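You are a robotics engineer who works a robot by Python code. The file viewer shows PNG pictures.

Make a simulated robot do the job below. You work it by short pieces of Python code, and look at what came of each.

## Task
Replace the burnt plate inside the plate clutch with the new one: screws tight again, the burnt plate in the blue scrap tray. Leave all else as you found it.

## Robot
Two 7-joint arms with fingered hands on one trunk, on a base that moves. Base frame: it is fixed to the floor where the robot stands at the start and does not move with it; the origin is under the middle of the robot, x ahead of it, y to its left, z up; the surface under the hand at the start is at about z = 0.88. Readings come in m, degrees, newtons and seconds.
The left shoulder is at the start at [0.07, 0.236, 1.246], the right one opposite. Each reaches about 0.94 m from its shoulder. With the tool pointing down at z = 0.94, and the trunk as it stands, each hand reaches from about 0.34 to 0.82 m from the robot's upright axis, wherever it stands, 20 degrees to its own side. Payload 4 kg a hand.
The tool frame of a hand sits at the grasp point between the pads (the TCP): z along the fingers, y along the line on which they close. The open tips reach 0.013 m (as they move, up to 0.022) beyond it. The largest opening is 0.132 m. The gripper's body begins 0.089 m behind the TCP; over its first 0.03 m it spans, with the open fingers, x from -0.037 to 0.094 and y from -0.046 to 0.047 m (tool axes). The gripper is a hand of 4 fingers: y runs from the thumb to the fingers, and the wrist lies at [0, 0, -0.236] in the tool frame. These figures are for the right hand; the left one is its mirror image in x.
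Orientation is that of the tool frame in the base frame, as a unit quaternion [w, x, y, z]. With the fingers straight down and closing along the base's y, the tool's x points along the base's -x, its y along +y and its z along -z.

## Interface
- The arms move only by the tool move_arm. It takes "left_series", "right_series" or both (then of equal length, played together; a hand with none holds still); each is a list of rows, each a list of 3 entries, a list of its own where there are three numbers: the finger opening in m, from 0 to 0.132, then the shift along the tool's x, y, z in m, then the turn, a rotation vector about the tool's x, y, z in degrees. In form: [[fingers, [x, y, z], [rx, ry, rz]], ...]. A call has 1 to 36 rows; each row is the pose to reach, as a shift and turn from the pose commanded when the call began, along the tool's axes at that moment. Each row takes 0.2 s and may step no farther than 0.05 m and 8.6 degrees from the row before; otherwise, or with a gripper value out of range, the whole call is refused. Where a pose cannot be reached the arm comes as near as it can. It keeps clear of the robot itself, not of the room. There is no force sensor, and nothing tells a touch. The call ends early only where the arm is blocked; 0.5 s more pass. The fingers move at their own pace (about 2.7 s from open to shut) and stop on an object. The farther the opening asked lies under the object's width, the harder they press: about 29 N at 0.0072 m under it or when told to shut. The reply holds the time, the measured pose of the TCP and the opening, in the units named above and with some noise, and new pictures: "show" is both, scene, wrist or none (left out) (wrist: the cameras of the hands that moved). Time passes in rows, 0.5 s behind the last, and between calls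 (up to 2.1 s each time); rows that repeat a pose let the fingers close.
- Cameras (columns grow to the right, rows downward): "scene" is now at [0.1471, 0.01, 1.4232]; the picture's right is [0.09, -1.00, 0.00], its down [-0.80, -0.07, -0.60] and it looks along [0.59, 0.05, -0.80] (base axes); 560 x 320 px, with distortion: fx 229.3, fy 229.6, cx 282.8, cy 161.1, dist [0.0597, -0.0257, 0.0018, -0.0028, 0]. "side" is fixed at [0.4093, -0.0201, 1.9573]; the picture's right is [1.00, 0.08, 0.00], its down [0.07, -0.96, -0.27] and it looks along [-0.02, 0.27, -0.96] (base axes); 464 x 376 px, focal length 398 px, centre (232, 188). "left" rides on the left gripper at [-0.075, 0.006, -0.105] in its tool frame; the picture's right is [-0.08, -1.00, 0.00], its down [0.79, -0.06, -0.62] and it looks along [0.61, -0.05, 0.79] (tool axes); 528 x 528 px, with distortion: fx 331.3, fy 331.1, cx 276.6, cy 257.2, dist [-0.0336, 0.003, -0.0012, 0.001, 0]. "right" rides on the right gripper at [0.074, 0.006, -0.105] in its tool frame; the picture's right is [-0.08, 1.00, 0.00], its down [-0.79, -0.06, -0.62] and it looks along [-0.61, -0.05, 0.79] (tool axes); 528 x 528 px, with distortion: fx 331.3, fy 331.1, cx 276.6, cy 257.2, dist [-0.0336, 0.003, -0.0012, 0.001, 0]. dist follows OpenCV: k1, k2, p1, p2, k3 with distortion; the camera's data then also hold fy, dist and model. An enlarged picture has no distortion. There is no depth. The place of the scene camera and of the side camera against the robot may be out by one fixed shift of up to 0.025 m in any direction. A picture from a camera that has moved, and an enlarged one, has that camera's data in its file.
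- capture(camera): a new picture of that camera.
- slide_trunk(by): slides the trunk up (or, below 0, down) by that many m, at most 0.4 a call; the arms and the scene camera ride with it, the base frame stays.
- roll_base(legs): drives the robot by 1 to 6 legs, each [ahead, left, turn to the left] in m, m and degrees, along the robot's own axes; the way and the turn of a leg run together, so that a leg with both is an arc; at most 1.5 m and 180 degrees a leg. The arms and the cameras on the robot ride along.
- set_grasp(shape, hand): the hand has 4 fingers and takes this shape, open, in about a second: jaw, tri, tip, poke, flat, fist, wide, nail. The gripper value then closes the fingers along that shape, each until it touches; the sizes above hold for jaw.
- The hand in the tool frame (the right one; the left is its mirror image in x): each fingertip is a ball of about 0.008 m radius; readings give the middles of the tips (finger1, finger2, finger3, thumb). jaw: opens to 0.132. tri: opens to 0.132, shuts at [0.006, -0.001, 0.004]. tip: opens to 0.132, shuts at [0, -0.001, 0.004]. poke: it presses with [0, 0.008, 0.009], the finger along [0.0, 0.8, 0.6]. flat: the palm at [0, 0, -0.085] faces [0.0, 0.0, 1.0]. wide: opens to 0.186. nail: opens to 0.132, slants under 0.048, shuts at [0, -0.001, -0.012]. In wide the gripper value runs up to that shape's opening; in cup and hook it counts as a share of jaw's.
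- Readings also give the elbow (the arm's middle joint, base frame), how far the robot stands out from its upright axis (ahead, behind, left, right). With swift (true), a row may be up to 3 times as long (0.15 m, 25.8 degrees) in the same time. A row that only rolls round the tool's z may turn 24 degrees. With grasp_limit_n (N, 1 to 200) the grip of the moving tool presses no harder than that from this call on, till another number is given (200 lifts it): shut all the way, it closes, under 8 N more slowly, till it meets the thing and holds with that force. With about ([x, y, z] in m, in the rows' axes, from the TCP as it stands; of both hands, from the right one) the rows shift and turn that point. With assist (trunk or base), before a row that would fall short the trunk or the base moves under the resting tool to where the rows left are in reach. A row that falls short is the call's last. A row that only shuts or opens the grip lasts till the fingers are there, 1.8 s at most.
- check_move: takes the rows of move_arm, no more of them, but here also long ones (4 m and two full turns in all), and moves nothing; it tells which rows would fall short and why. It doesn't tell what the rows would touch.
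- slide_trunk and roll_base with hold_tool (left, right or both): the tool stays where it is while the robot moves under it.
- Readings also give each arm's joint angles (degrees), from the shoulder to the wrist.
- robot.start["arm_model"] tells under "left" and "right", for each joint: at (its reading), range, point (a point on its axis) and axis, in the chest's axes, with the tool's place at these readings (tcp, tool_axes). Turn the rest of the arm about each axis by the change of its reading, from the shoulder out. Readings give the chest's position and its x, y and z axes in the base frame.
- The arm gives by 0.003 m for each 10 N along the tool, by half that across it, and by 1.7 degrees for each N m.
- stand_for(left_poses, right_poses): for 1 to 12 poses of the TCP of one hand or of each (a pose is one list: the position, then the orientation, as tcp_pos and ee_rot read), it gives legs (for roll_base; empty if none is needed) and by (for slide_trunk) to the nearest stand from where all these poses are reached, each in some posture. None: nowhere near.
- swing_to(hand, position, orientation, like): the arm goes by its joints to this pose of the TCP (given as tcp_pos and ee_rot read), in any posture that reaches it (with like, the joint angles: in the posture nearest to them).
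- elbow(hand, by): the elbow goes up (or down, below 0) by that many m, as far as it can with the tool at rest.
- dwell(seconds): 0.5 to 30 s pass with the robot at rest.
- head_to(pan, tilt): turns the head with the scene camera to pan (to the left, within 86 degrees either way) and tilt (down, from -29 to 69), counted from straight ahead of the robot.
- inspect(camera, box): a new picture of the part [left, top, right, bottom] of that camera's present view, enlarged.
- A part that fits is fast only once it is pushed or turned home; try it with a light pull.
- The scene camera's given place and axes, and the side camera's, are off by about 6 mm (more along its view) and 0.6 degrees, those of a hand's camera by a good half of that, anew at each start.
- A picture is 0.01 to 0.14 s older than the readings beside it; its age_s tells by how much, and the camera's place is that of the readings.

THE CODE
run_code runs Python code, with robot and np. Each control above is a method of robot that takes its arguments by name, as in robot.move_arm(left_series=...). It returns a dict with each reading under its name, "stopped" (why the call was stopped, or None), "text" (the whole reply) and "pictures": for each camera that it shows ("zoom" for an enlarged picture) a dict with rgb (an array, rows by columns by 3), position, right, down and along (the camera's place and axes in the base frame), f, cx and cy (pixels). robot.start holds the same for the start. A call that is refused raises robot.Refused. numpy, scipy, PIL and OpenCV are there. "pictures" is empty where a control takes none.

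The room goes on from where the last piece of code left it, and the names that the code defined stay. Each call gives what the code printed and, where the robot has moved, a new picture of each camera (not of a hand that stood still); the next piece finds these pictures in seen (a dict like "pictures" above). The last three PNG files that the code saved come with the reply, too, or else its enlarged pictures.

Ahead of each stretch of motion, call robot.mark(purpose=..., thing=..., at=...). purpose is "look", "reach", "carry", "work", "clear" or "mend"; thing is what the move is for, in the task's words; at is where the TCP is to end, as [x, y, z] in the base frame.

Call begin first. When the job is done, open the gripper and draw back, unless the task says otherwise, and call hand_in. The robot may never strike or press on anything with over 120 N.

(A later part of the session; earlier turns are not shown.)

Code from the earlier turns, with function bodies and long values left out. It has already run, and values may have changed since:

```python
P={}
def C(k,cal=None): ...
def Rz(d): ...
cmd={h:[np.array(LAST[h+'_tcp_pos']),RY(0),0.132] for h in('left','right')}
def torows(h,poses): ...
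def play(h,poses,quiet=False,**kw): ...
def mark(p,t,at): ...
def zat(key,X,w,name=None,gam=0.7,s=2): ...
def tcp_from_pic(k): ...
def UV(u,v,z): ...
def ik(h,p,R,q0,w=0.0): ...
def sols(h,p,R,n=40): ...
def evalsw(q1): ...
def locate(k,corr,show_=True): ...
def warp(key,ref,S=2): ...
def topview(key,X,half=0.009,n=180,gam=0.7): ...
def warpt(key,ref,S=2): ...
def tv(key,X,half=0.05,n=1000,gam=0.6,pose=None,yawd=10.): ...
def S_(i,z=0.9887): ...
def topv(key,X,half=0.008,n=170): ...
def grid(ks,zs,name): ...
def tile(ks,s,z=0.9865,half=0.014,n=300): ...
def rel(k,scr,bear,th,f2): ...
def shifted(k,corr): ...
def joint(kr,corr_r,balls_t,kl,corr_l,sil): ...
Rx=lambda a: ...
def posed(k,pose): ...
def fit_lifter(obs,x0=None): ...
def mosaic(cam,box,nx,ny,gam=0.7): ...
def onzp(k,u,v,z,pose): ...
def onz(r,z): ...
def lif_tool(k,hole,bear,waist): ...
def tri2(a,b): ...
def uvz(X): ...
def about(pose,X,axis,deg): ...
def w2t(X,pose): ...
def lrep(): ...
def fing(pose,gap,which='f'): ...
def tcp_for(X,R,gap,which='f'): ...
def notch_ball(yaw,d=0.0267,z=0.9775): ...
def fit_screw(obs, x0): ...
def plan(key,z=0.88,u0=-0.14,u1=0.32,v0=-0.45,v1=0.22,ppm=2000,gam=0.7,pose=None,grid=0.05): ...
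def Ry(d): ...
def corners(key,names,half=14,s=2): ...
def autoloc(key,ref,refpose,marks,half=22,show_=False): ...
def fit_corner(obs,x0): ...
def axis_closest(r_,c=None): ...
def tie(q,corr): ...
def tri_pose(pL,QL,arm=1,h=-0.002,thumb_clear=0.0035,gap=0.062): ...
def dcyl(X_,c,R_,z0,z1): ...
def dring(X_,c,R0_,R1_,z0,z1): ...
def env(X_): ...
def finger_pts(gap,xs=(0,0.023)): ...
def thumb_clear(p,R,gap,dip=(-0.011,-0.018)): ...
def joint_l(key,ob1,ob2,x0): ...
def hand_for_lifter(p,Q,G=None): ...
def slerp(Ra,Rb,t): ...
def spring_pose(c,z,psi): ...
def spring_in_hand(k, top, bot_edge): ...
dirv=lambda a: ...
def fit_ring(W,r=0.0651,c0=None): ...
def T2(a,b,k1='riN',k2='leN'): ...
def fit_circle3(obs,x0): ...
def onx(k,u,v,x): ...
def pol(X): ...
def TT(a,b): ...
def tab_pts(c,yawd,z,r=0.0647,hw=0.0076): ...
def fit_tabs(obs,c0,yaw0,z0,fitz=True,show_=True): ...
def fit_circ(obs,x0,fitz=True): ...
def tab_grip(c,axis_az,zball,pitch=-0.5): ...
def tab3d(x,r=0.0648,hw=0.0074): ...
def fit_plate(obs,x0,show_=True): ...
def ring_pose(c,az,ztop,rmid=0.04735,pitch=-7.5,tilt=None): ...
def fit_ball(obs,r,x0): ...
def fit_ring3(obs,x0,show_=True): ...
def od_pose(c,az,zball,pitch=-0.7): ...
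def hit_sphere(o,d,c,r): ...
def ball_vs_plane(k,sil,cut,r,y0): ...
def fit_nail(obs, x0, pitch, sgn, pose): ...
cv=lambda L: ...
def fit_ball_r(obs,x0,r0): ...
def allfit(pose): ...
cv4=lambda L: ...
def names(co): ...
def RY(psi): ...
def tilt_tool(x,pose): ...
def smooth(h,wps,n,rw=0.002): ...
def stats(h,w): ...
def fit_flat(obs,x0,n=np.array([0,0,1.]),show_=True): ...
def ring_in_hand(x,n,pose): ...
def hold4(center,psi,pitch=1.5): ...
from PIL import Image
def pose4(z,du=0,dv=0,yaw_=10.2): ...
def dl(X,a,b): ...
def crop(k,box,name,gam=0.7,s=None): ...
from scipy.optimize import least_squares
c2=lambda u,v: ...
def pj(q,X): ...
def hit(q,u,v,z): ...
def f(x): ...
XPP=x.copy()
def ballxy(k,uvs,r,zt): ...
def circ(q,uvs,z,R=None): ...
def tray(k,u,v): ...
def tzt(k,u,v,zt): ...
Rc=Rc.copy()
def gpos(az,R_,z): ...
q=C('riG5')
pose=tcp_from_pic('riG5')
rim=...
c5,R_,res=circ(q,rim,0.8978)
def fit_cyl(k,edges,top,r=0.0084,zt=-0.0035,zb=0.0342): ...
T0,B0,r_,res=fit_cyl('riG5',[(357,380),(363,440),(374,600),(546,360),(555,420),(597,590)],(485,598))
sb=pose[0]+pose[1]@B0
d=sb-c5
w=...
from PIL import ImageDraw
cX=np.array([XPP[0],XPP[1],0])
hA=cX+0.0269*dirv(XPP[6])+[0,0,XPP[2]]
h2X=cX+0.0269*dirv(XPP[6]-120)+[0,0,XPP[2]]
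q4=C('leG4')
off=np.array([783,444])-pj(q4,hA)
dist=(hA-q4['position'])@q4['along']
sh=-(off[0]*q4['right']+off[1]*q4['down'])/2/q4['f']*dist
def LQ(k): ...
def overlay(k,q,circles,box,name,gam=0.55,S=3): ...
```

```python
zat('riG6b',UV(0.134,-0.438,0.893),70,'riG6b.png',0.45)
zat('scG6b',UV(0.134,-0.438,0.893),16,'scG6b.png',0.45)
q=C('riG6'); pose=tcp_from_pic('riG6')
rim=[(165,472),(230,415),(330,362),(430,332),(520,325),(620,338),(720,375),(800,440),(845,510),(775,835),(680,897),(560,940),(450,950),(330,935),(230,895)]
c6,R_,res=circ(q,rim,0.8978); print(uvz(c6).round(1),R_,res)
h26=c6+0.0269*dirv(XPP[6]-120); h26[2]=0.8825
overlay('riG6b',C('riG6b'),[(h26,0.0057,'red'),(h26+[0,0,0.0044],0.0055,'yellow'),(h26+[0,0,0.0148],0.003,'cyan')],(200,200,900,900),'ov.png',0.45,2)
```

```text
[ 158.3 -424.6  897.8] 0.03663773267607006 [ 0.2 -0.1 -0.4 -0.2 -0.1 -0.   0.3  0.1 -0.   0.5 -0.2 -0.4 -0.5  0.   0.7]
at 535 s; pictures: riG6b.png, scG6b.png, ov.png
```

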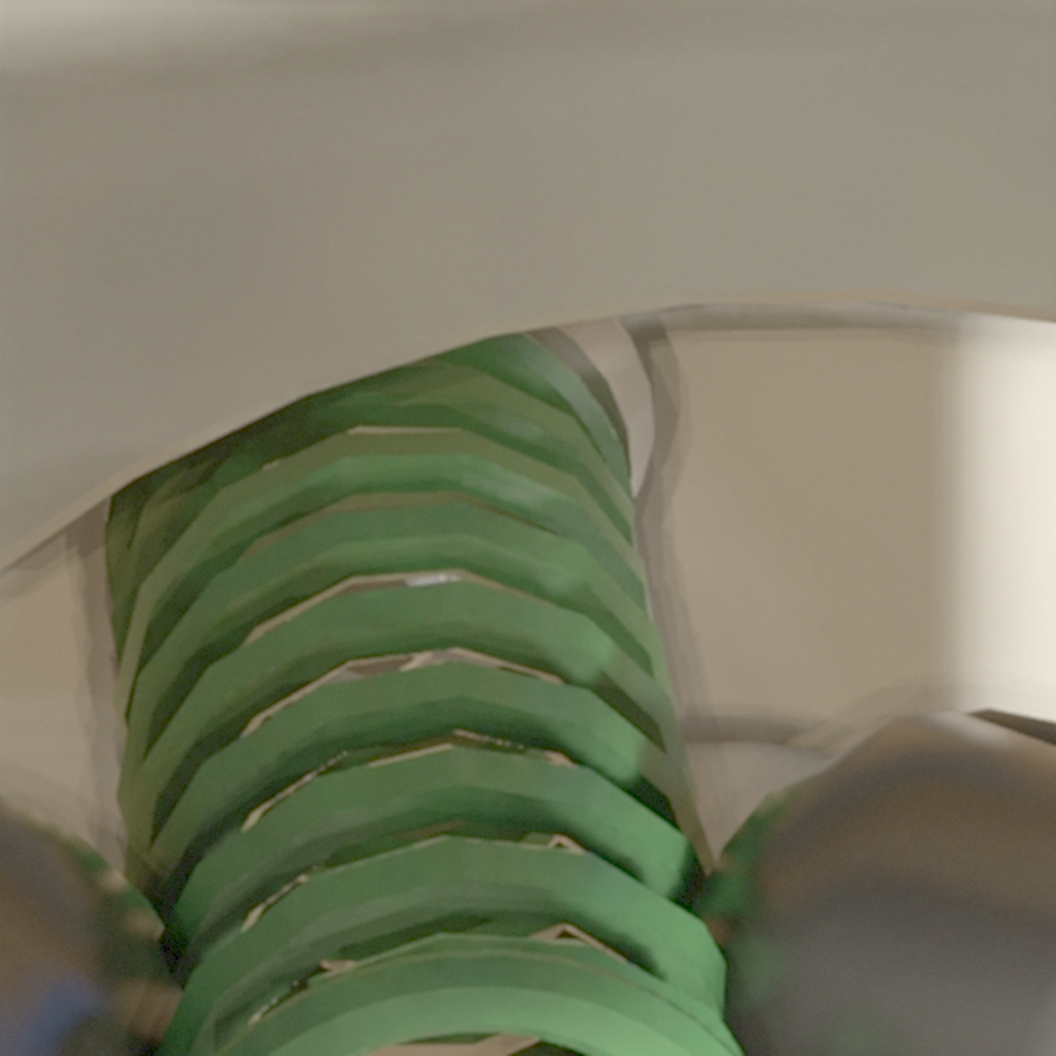

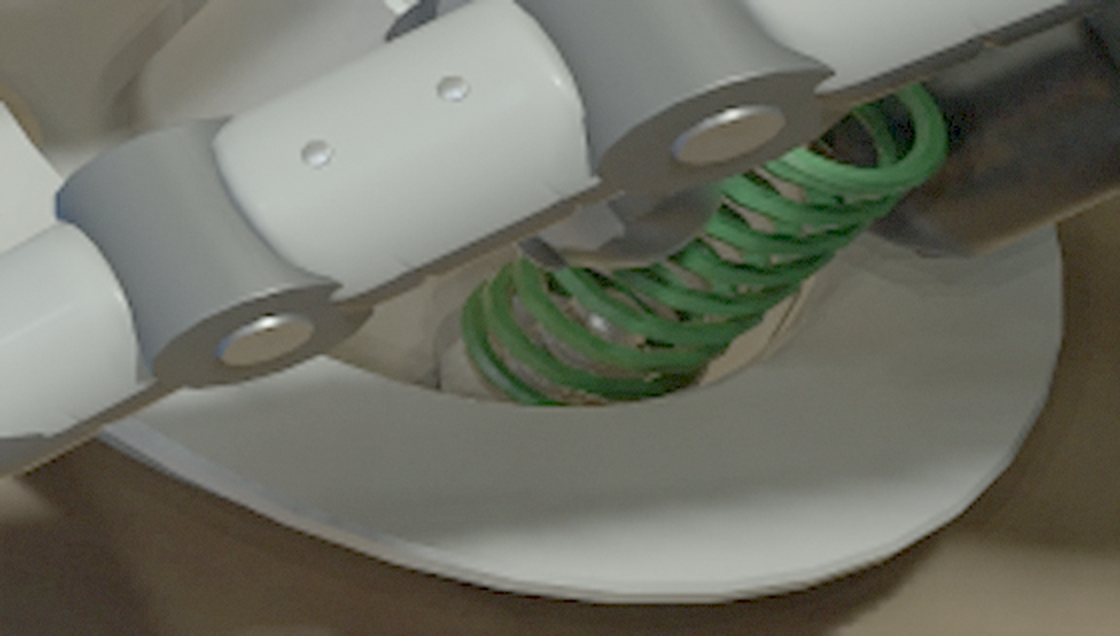

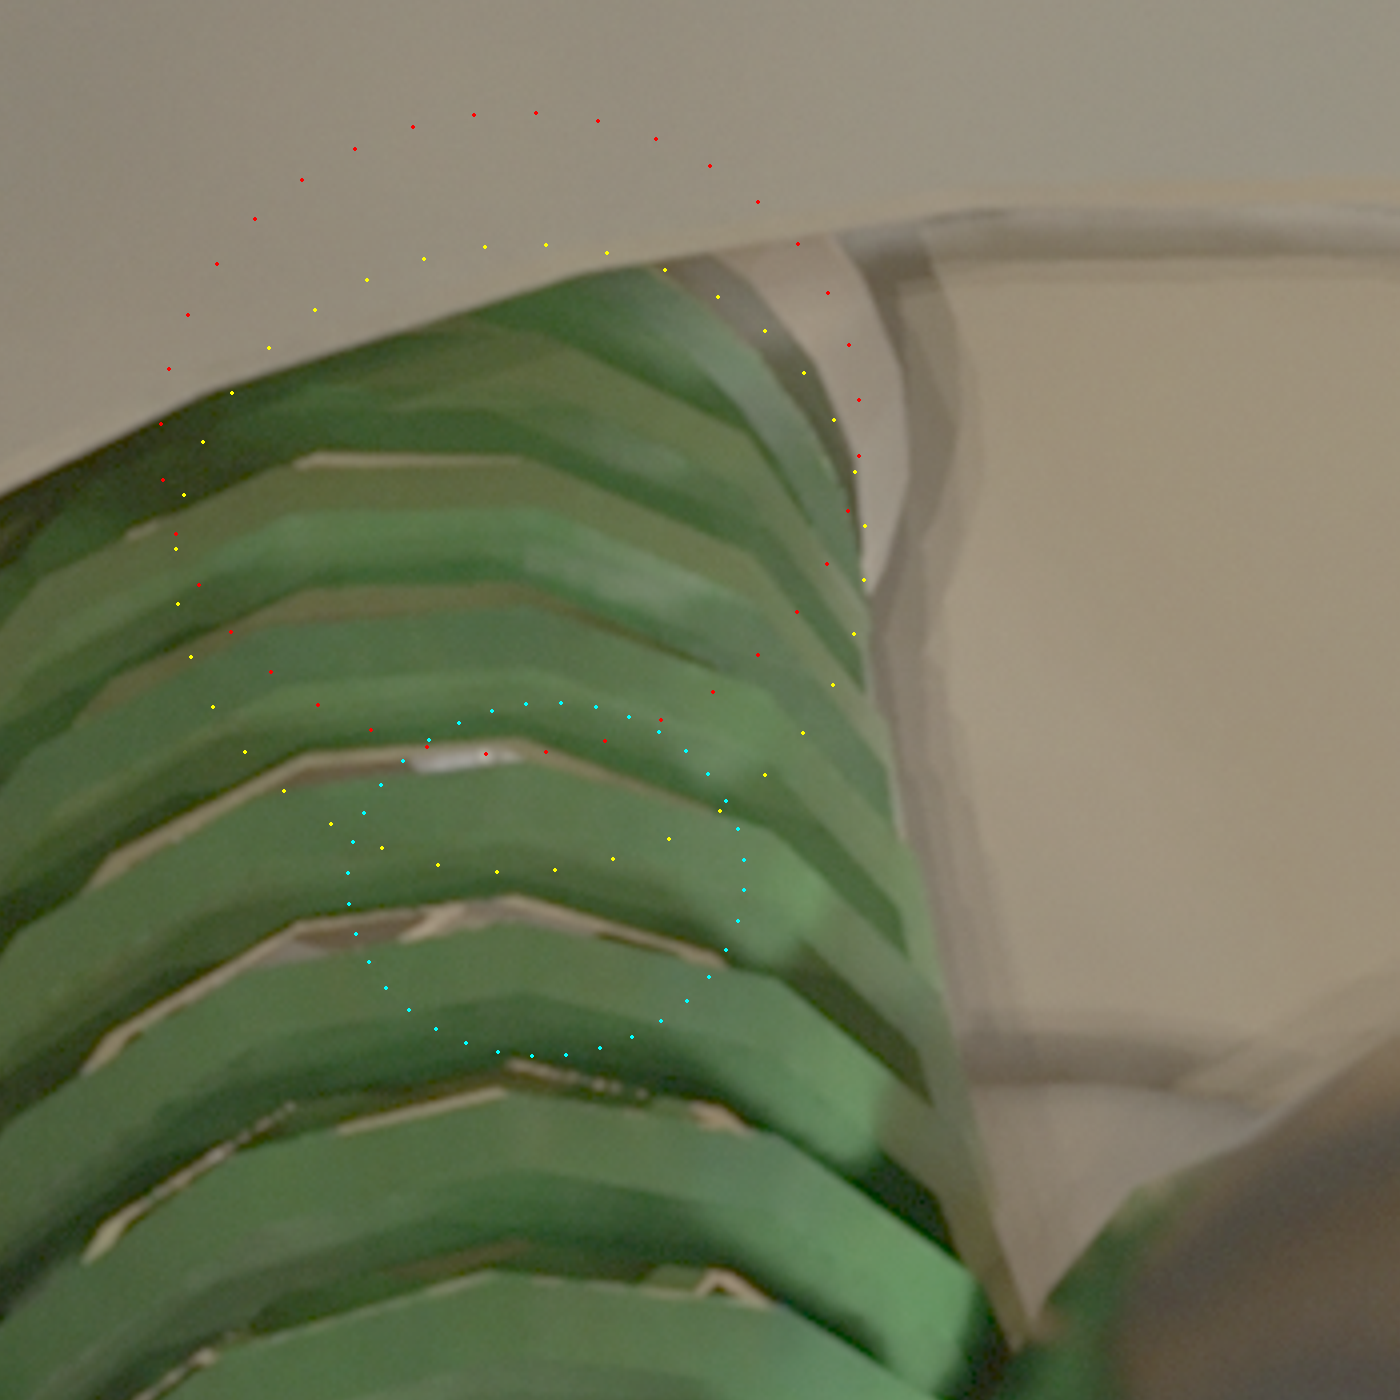

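```python
w=[(gpos(a,rr,0.8875),Rc,0.008) for a,rr in [(-137,0.0257),(-136,0.0258),(-135,0.0259),(-134.6,0.0259)]]
r=play('right',w,True)
zat('leG7',UV(0.132,-0.432,0.892),24)
zat('riG7b',UV(0.134,-0.438,0.893),70,'riG7b.png',0.45)
zat('scG7b',UV(0.134,-0.438,0.893),16,'scG7b.png',0.45)
overlay('leG7',LQ('leG7'),[(h2X,0.0057,'red'),(h2X+[0,0,0.0044],0.0055,'yellow'),(cX+[0,0,XPP[3]],0.0356,'cyan')],(400,370,720,690),'ov.png')
```

```text
at 536 s; pictures: scene, side, riG7b.png, scG7b.png, ov.png
```

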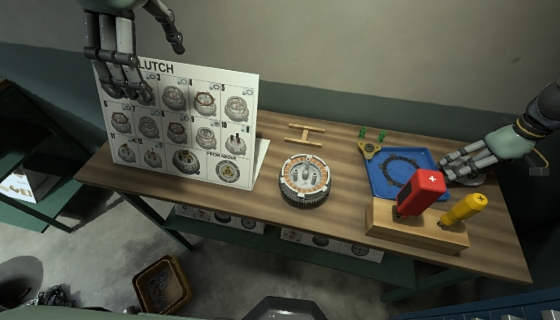

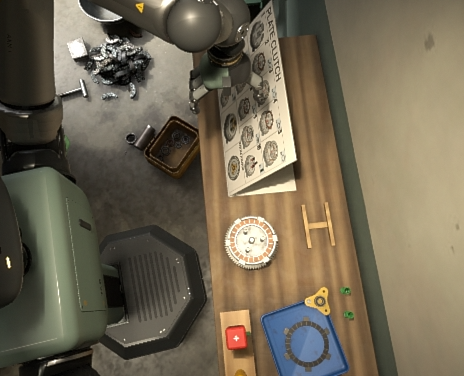

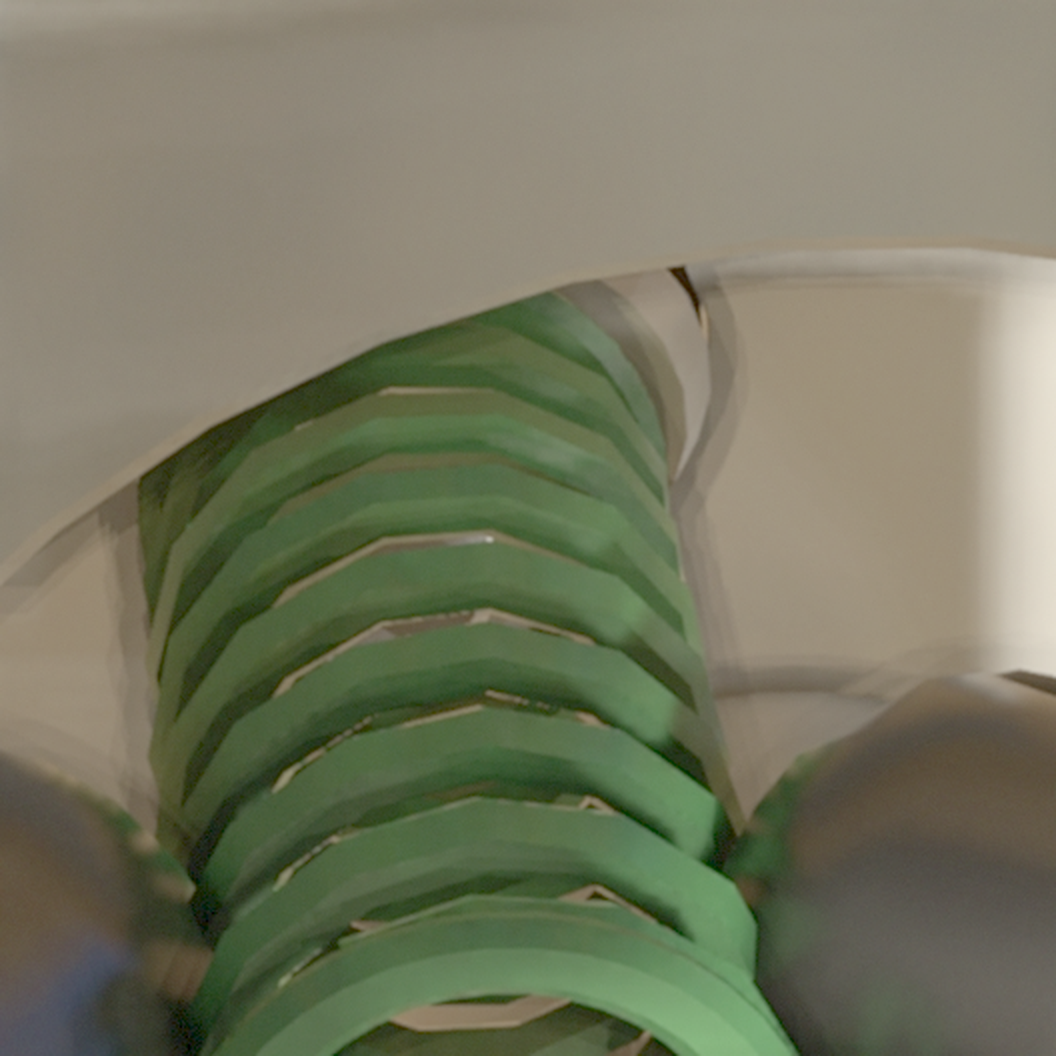

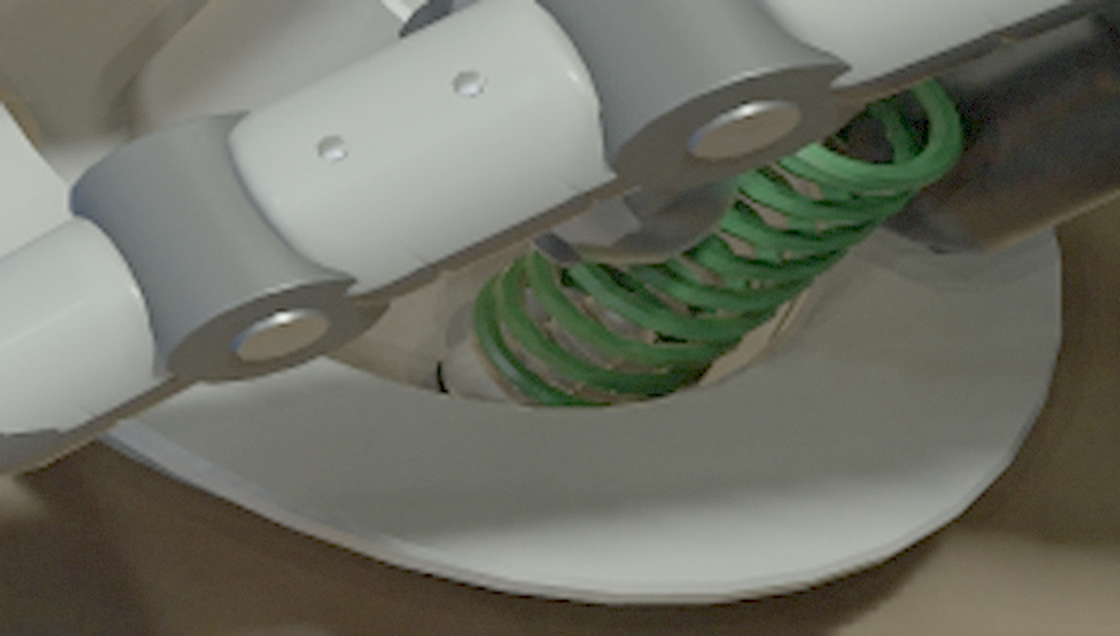

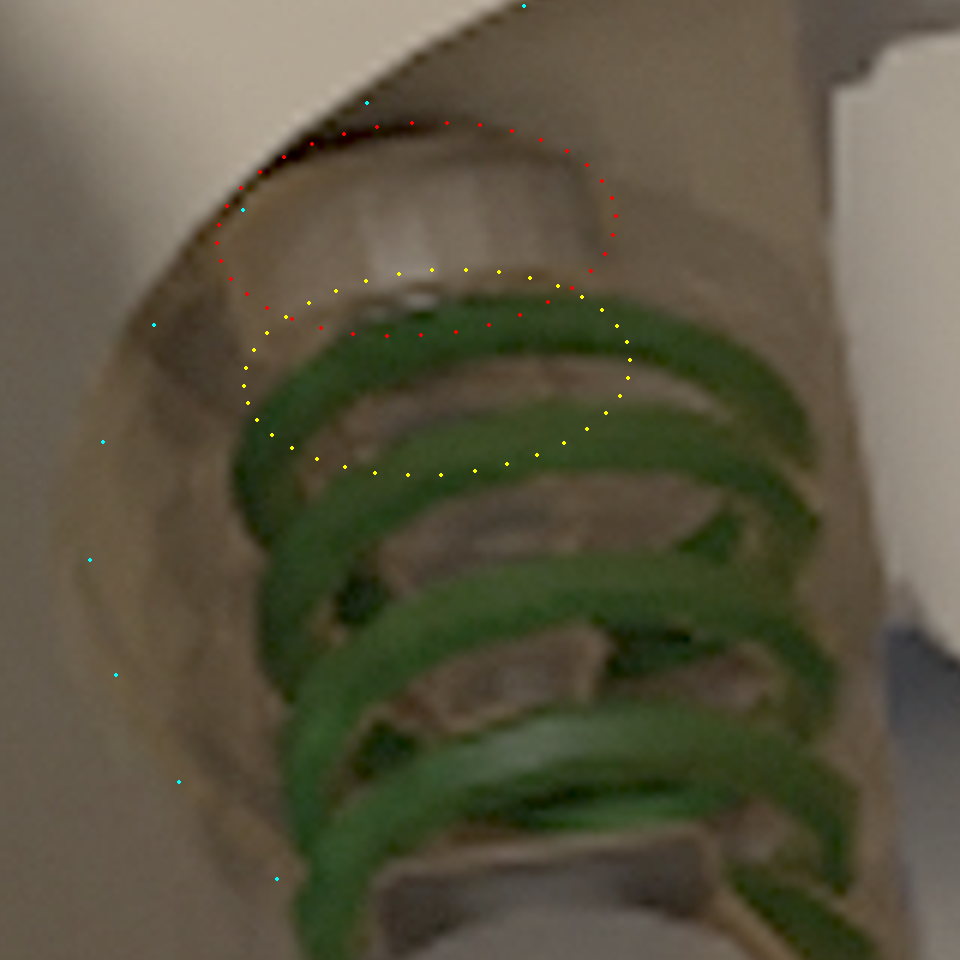

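```python
w=[(gpos(a,rr,0.8878),Rc,0.008) for a,rr in [(-136,0.0259),(-139,0.0260),(-142,0.0261),(-143.5,0.0261)]]
r=play('right',w,True)
zat('leG8',UV(0.132,-0.432,0.892),24)
zat('riG8b',UV(0.134,-0.438,0.893),70,'riG8b.png',0.45)
zat('scG8b',UV(0.134,-0.438,0.893),16,'scG8b.png',0.45)
overlay('leG8',LQ('leG8'),[(h2X,0.0057,'red'),(h2X+[0,0,0.0044],0.0055,'yellow'),(cX+[0,0,XPP[3]],0.0356,'cyan')],(400,370,720,690),'ov.png')
```

```text
at 537 s; pictures: scene, right, side, riG8b.png, scG8b.png, ov.png
```

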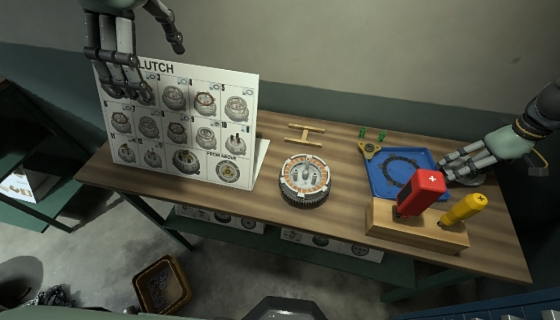

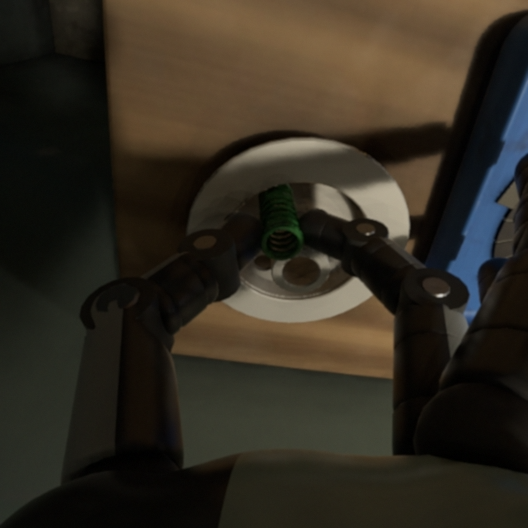

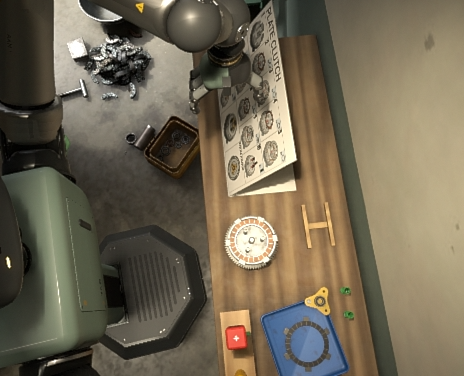

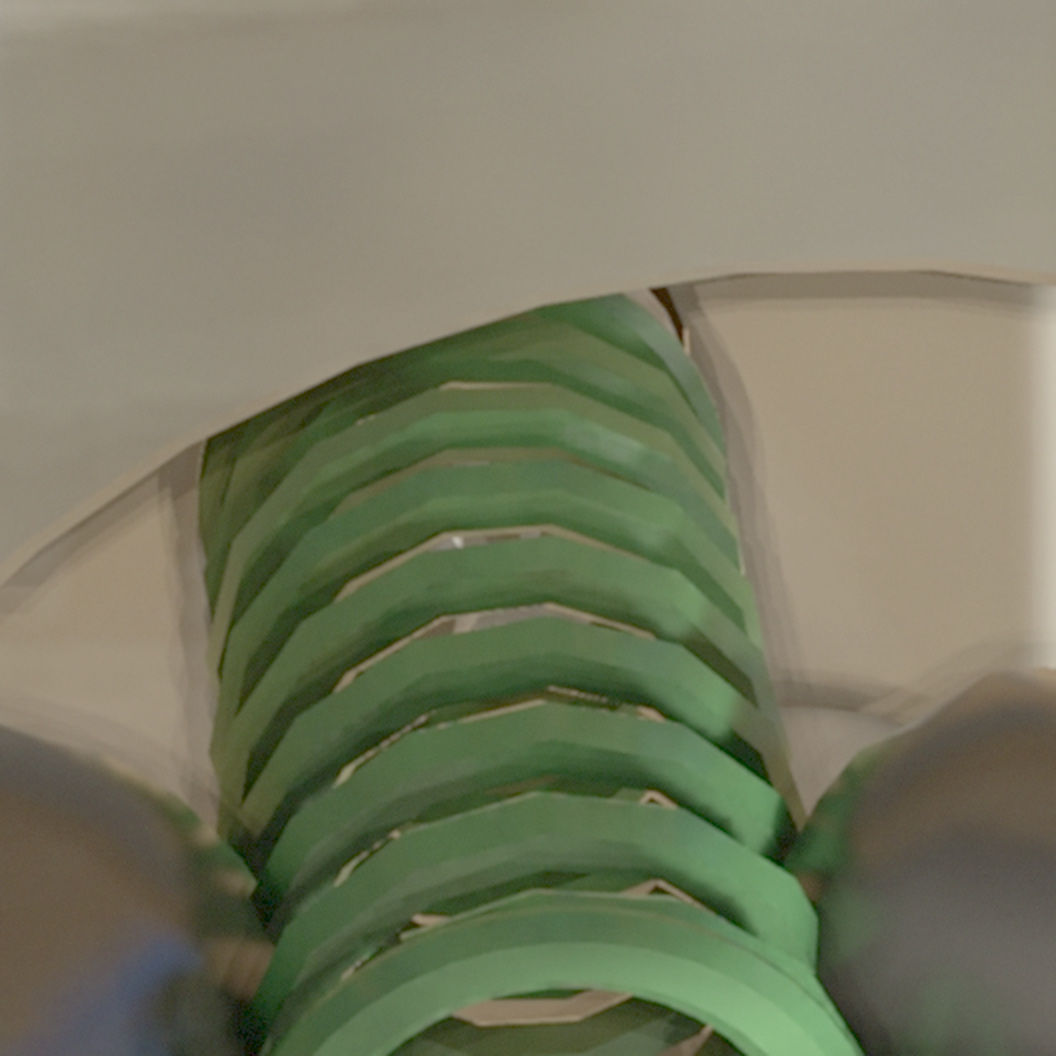

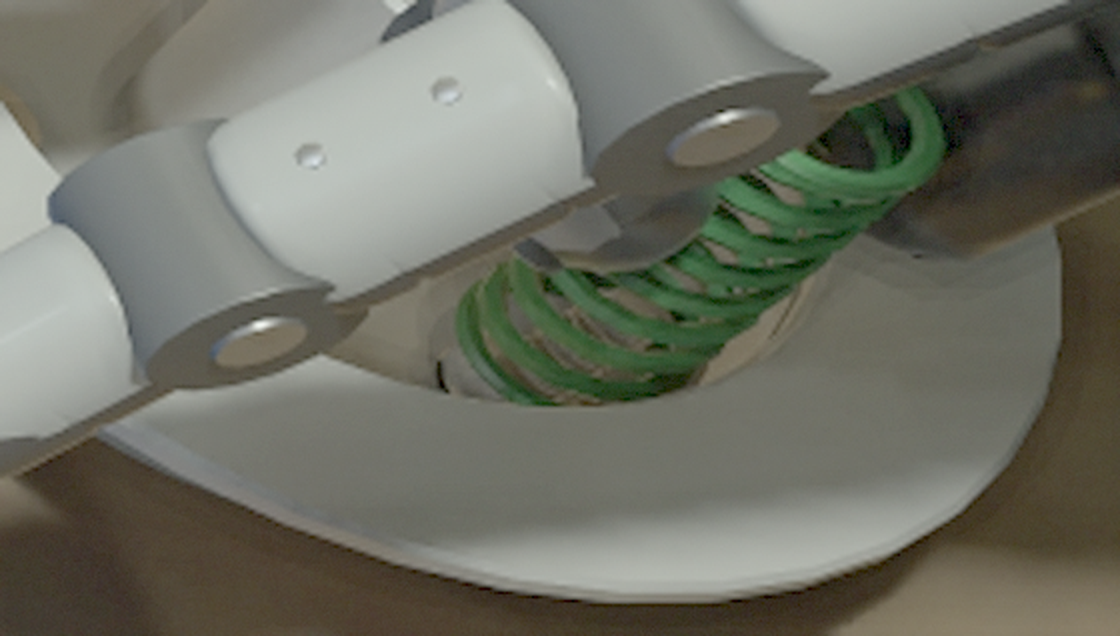

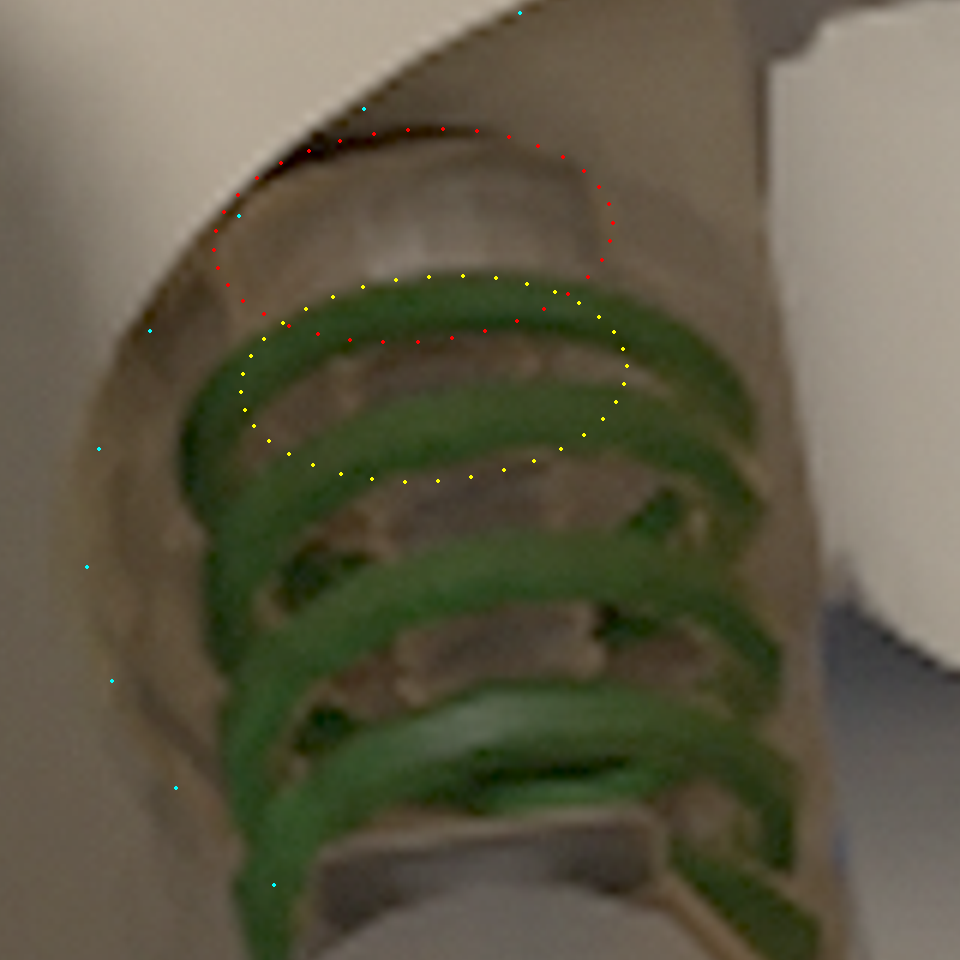

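```python
pc,Rc,g=cmd['right']; pc=pc.copy(); Rc=Rc.copy()
RG2=RY(28)@Rx(-3.2)
SPN=UV(0.230,-0.335,0.8795)
pput=SPN-RG2@np.array([0,-0.0015,0.0342])+np.array([0.0015,0.0005,-0.0008])
wps=[(pc+[0,0,0.012],Rc,0.008),(pc+[0,0,0.024],Rc,0.008),(pc+[0,0,0.04],Rc,0.008),(UV(0.175,-0.395,0.970),Rc,0.008),(pput+np.array([0,0,0.03]),RG2,0.008),(pput+[0,0,0.012],RG2,0.008),(pput,RG2,0.008)]
w=smooth('right',wps,24); stats('right',w)
for p,R,g in w: print(uvz(p).round(0),end=' ')
print(robot.check_move(right_series=torows('right',w))['text'])
mark('mend','spring (stand it down again)',pput)
r=play('right',w)
zat('riG9',SPN+[0,0,0.02],200,'riG9.png',0.6)
zat('leG9',UV(0.132,-0.432,0.892),24)
overlay('leG9',LQ('leG9'),[(h2X,0.0057,'red'),(h2X+[0,0,0.0044],0.0055,'yellow'),(h2X+[0,0,0.0148],0.003,'cyan')],(400,370,720,690),'ov.png')
zat('leG9w',UV(0.19,-0.38,0.892),88,'leG9w.png')
```

```text
rows 24 max step 0.0204 max turn 0.28 max horiz acc 0.22
[ 138. -438.  922.] [ 138. -438.  924.] [ 138. -438.  927.] [ 138. -438.  931.] [ 138. -438.  937.] [ 138. -438.  946.] [ 138. -438.  958.] [ 138. -437.  964.] [ 145. -429.  967.] [ 157. -416.  969.] [ 170. -400.  970.] [ 182. -387.  970.] [ 196. -373.  967.] [ 209. -358.  963.] [ 221. -347.  957.] [ 228. -339.  951.] [ 232. -335.  945.] [ 232. -335.  938.] [ 232. -335.  929.] [ 232. -335.  922.] [ 232. -335.  918.] [ 232. -335.  915.] [ 232. -335.  913.] [ 232. -335.  913.] every row is in reach
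right fingertips at the last pose, as now bent (base frame): [[0.663, -0.086, 0.922], [0.719, -0.142, 0.91], [0.703, -0.063, 0.923], [0.732, -0.167, 0.91]]
right t 541.9 pos [ 0.7269 -0.1541  0.9136] yaw 27.8 err mm [-0.0711 -0.0652  0.6696] rot err [-0.07 -0.22 -0.21] gap 0.014 stopped None
   tips [[0.0226, 0.0893, -0.0022], [-0.0003, 0.0136, 0.0047], [-0.0228, 0.091, -0.0046], [0.0002, -0.0155, 0.0025]] j [104.3, 36.5, -125.6, 63.4, -69.1, 24.9, 18.0] chest [0.0045, 0.0008, 1.2454]
at 542 s; pictures: scene, right, side, riG9.png, ov.png, leG9w.png
```

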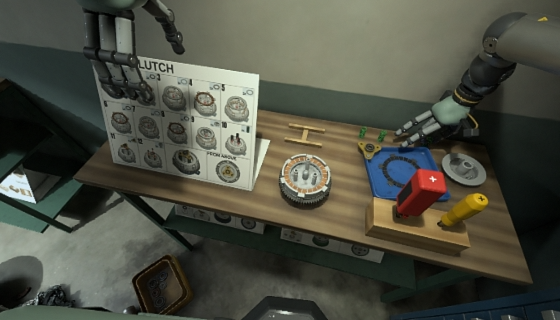

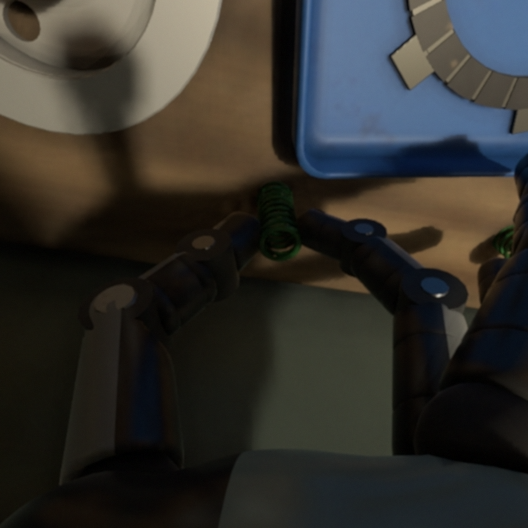

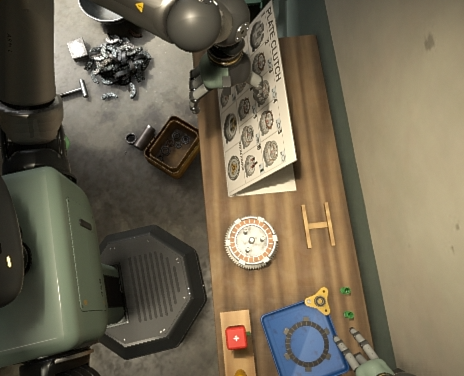

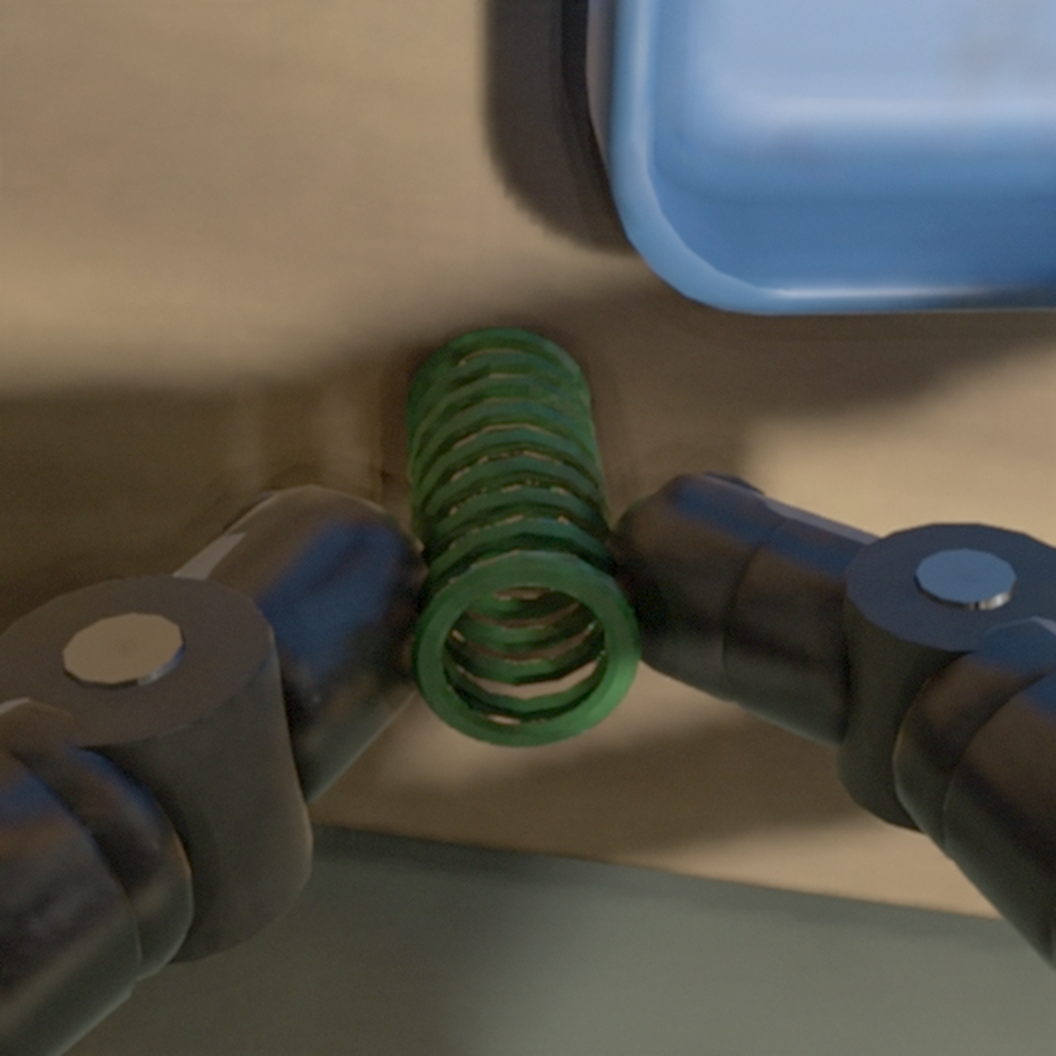

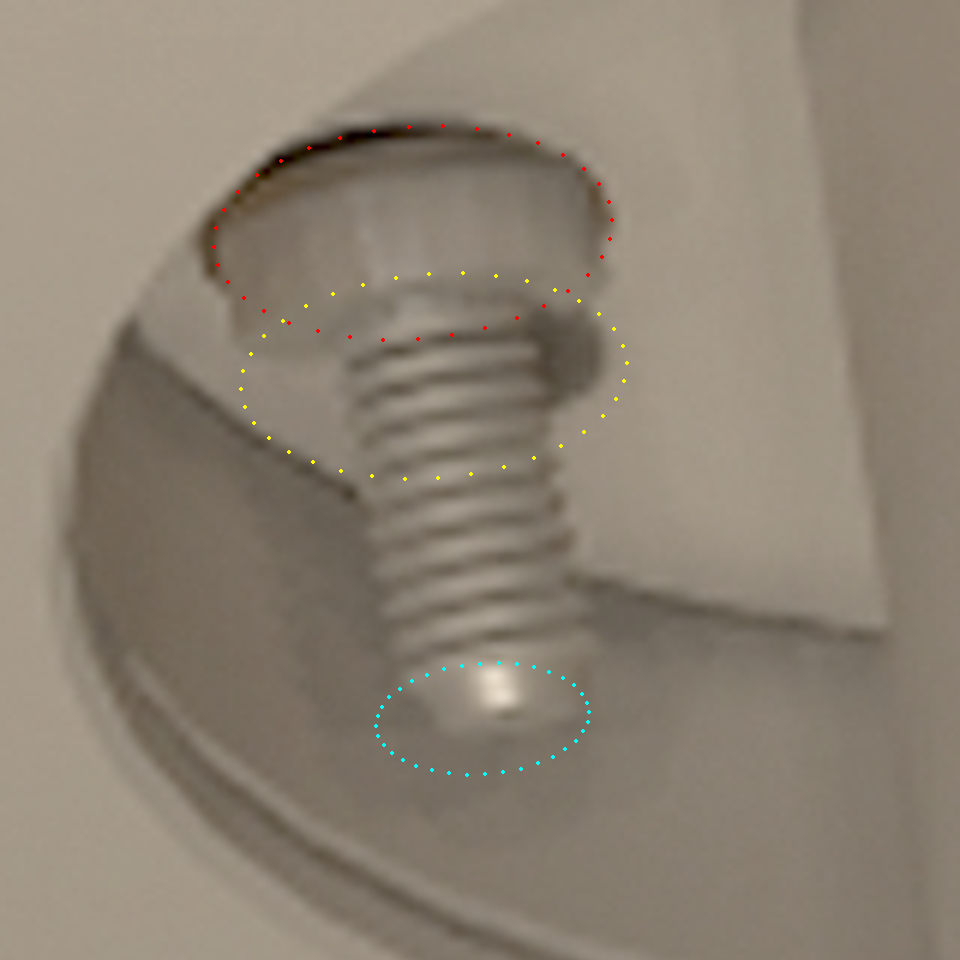

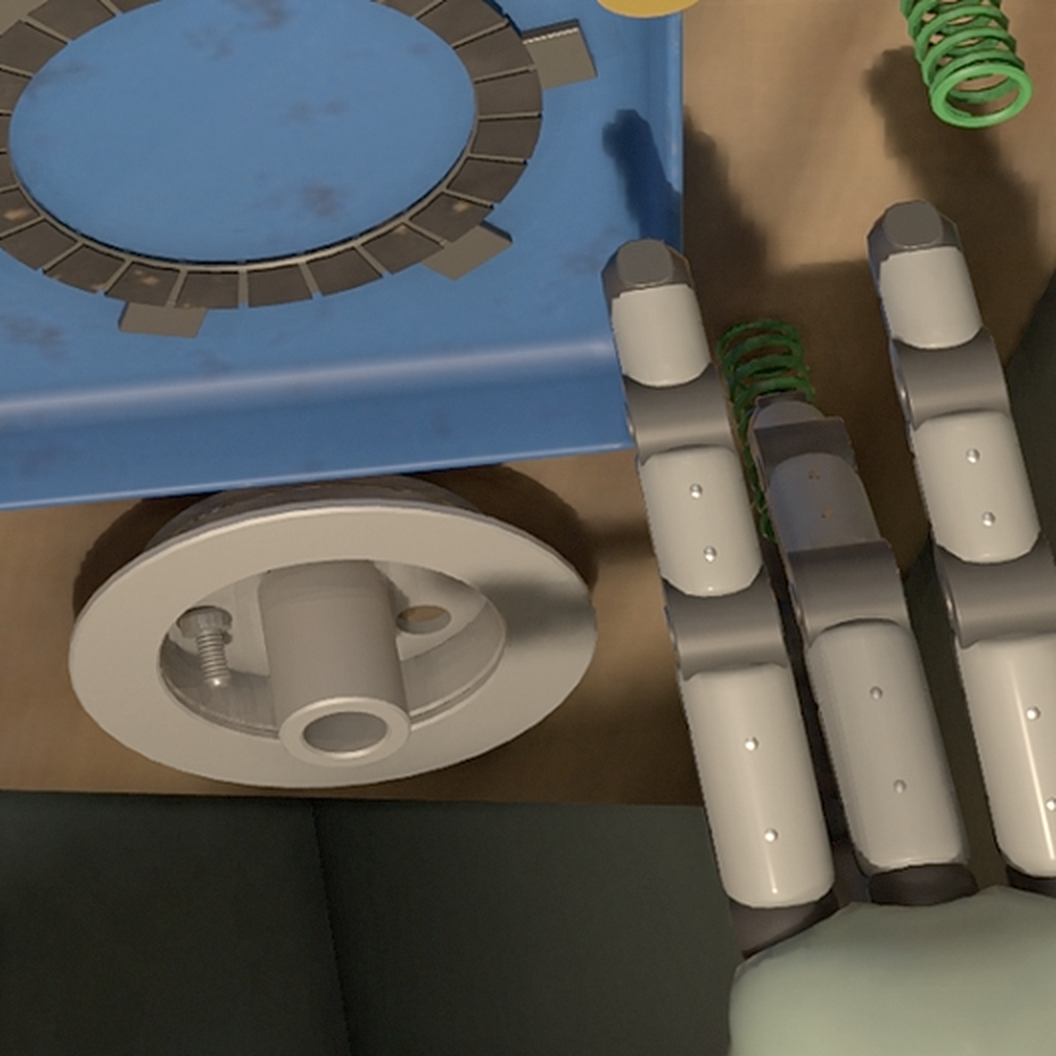

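```python
pc,Rc,g=cmd['right']; pc=pc.copy(); Rc=Rc.copy()
PUT_G=(pc.copy(),Rc.copy())
RH=RY(43.5)@Rx(-1.7)
hub=np.array([XPP[0],XPP[1],0.9115])
pH=hub-RH@np.array([-0.002,-0.0005,0.0045])+np.array([0.002,0.001,-0.0005])
hovH=pH+[0,0,0.02]
mark('reach','pressure plate',pH)
w0=[(pc+[0,0,-0.0003],Rc,0.03),(pc,Rc,0.03)]
r=play('right',w0,True)
wps=[(pc+[0,0,0.015],Rc,0.03),(pc+[0,0,0.032],Rc,0.032),(UV(0.195,-0.38,0.955),RY(36)@Rx(-2),0.036),(hovH+[0,0,0.008],RH,0.038),(hovH,RH,0.038)]
w=smooth('right',wps,15); stats('right',w)
print(robot.check_move(right_series=torows('right',w))['text'])
r=play('right',w)
zat('riH1',hub-[0,0,0.015],240,'riH1.png',0.55)
zat('scH1',UV(0.19,-0.38,0.9),90,'scH1.png')
```

```text
rows 15 max step 0.024 max turn 2.66 max horiz acc 0.31
every row is in reach
right fingertips at the last pose, as now bent (base frame): [[0.586, -0.201, 0.945], [0.652, -0.237, 0.932], [0.615, -0.165, 0.952], [0.684, -0.272, 0.932]]
right t 547.0 pos [ 0.667  -0.253   0.9372] yaw 43.4 err mm [-2.5908  1.0077  1.6871] rot err [ 0.19 -0.11 -0.07] gap 0.0362 stopped None
   tips [[0.0233, 0.0951, -0.0063], [-0.0004, 0.0269, 0.0057], [-0.0231, 0.1013, -0.012], [-0.0004, -0.0277, 0.0041]] j [115.8, 54.1, -131.2, 83.1, -71.6, 18.7, 1.1] chest [0.0039, 0.0009, 1.2454]
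at 547 s; pictures: scene, right, side, riH1.png, scH1.png
```

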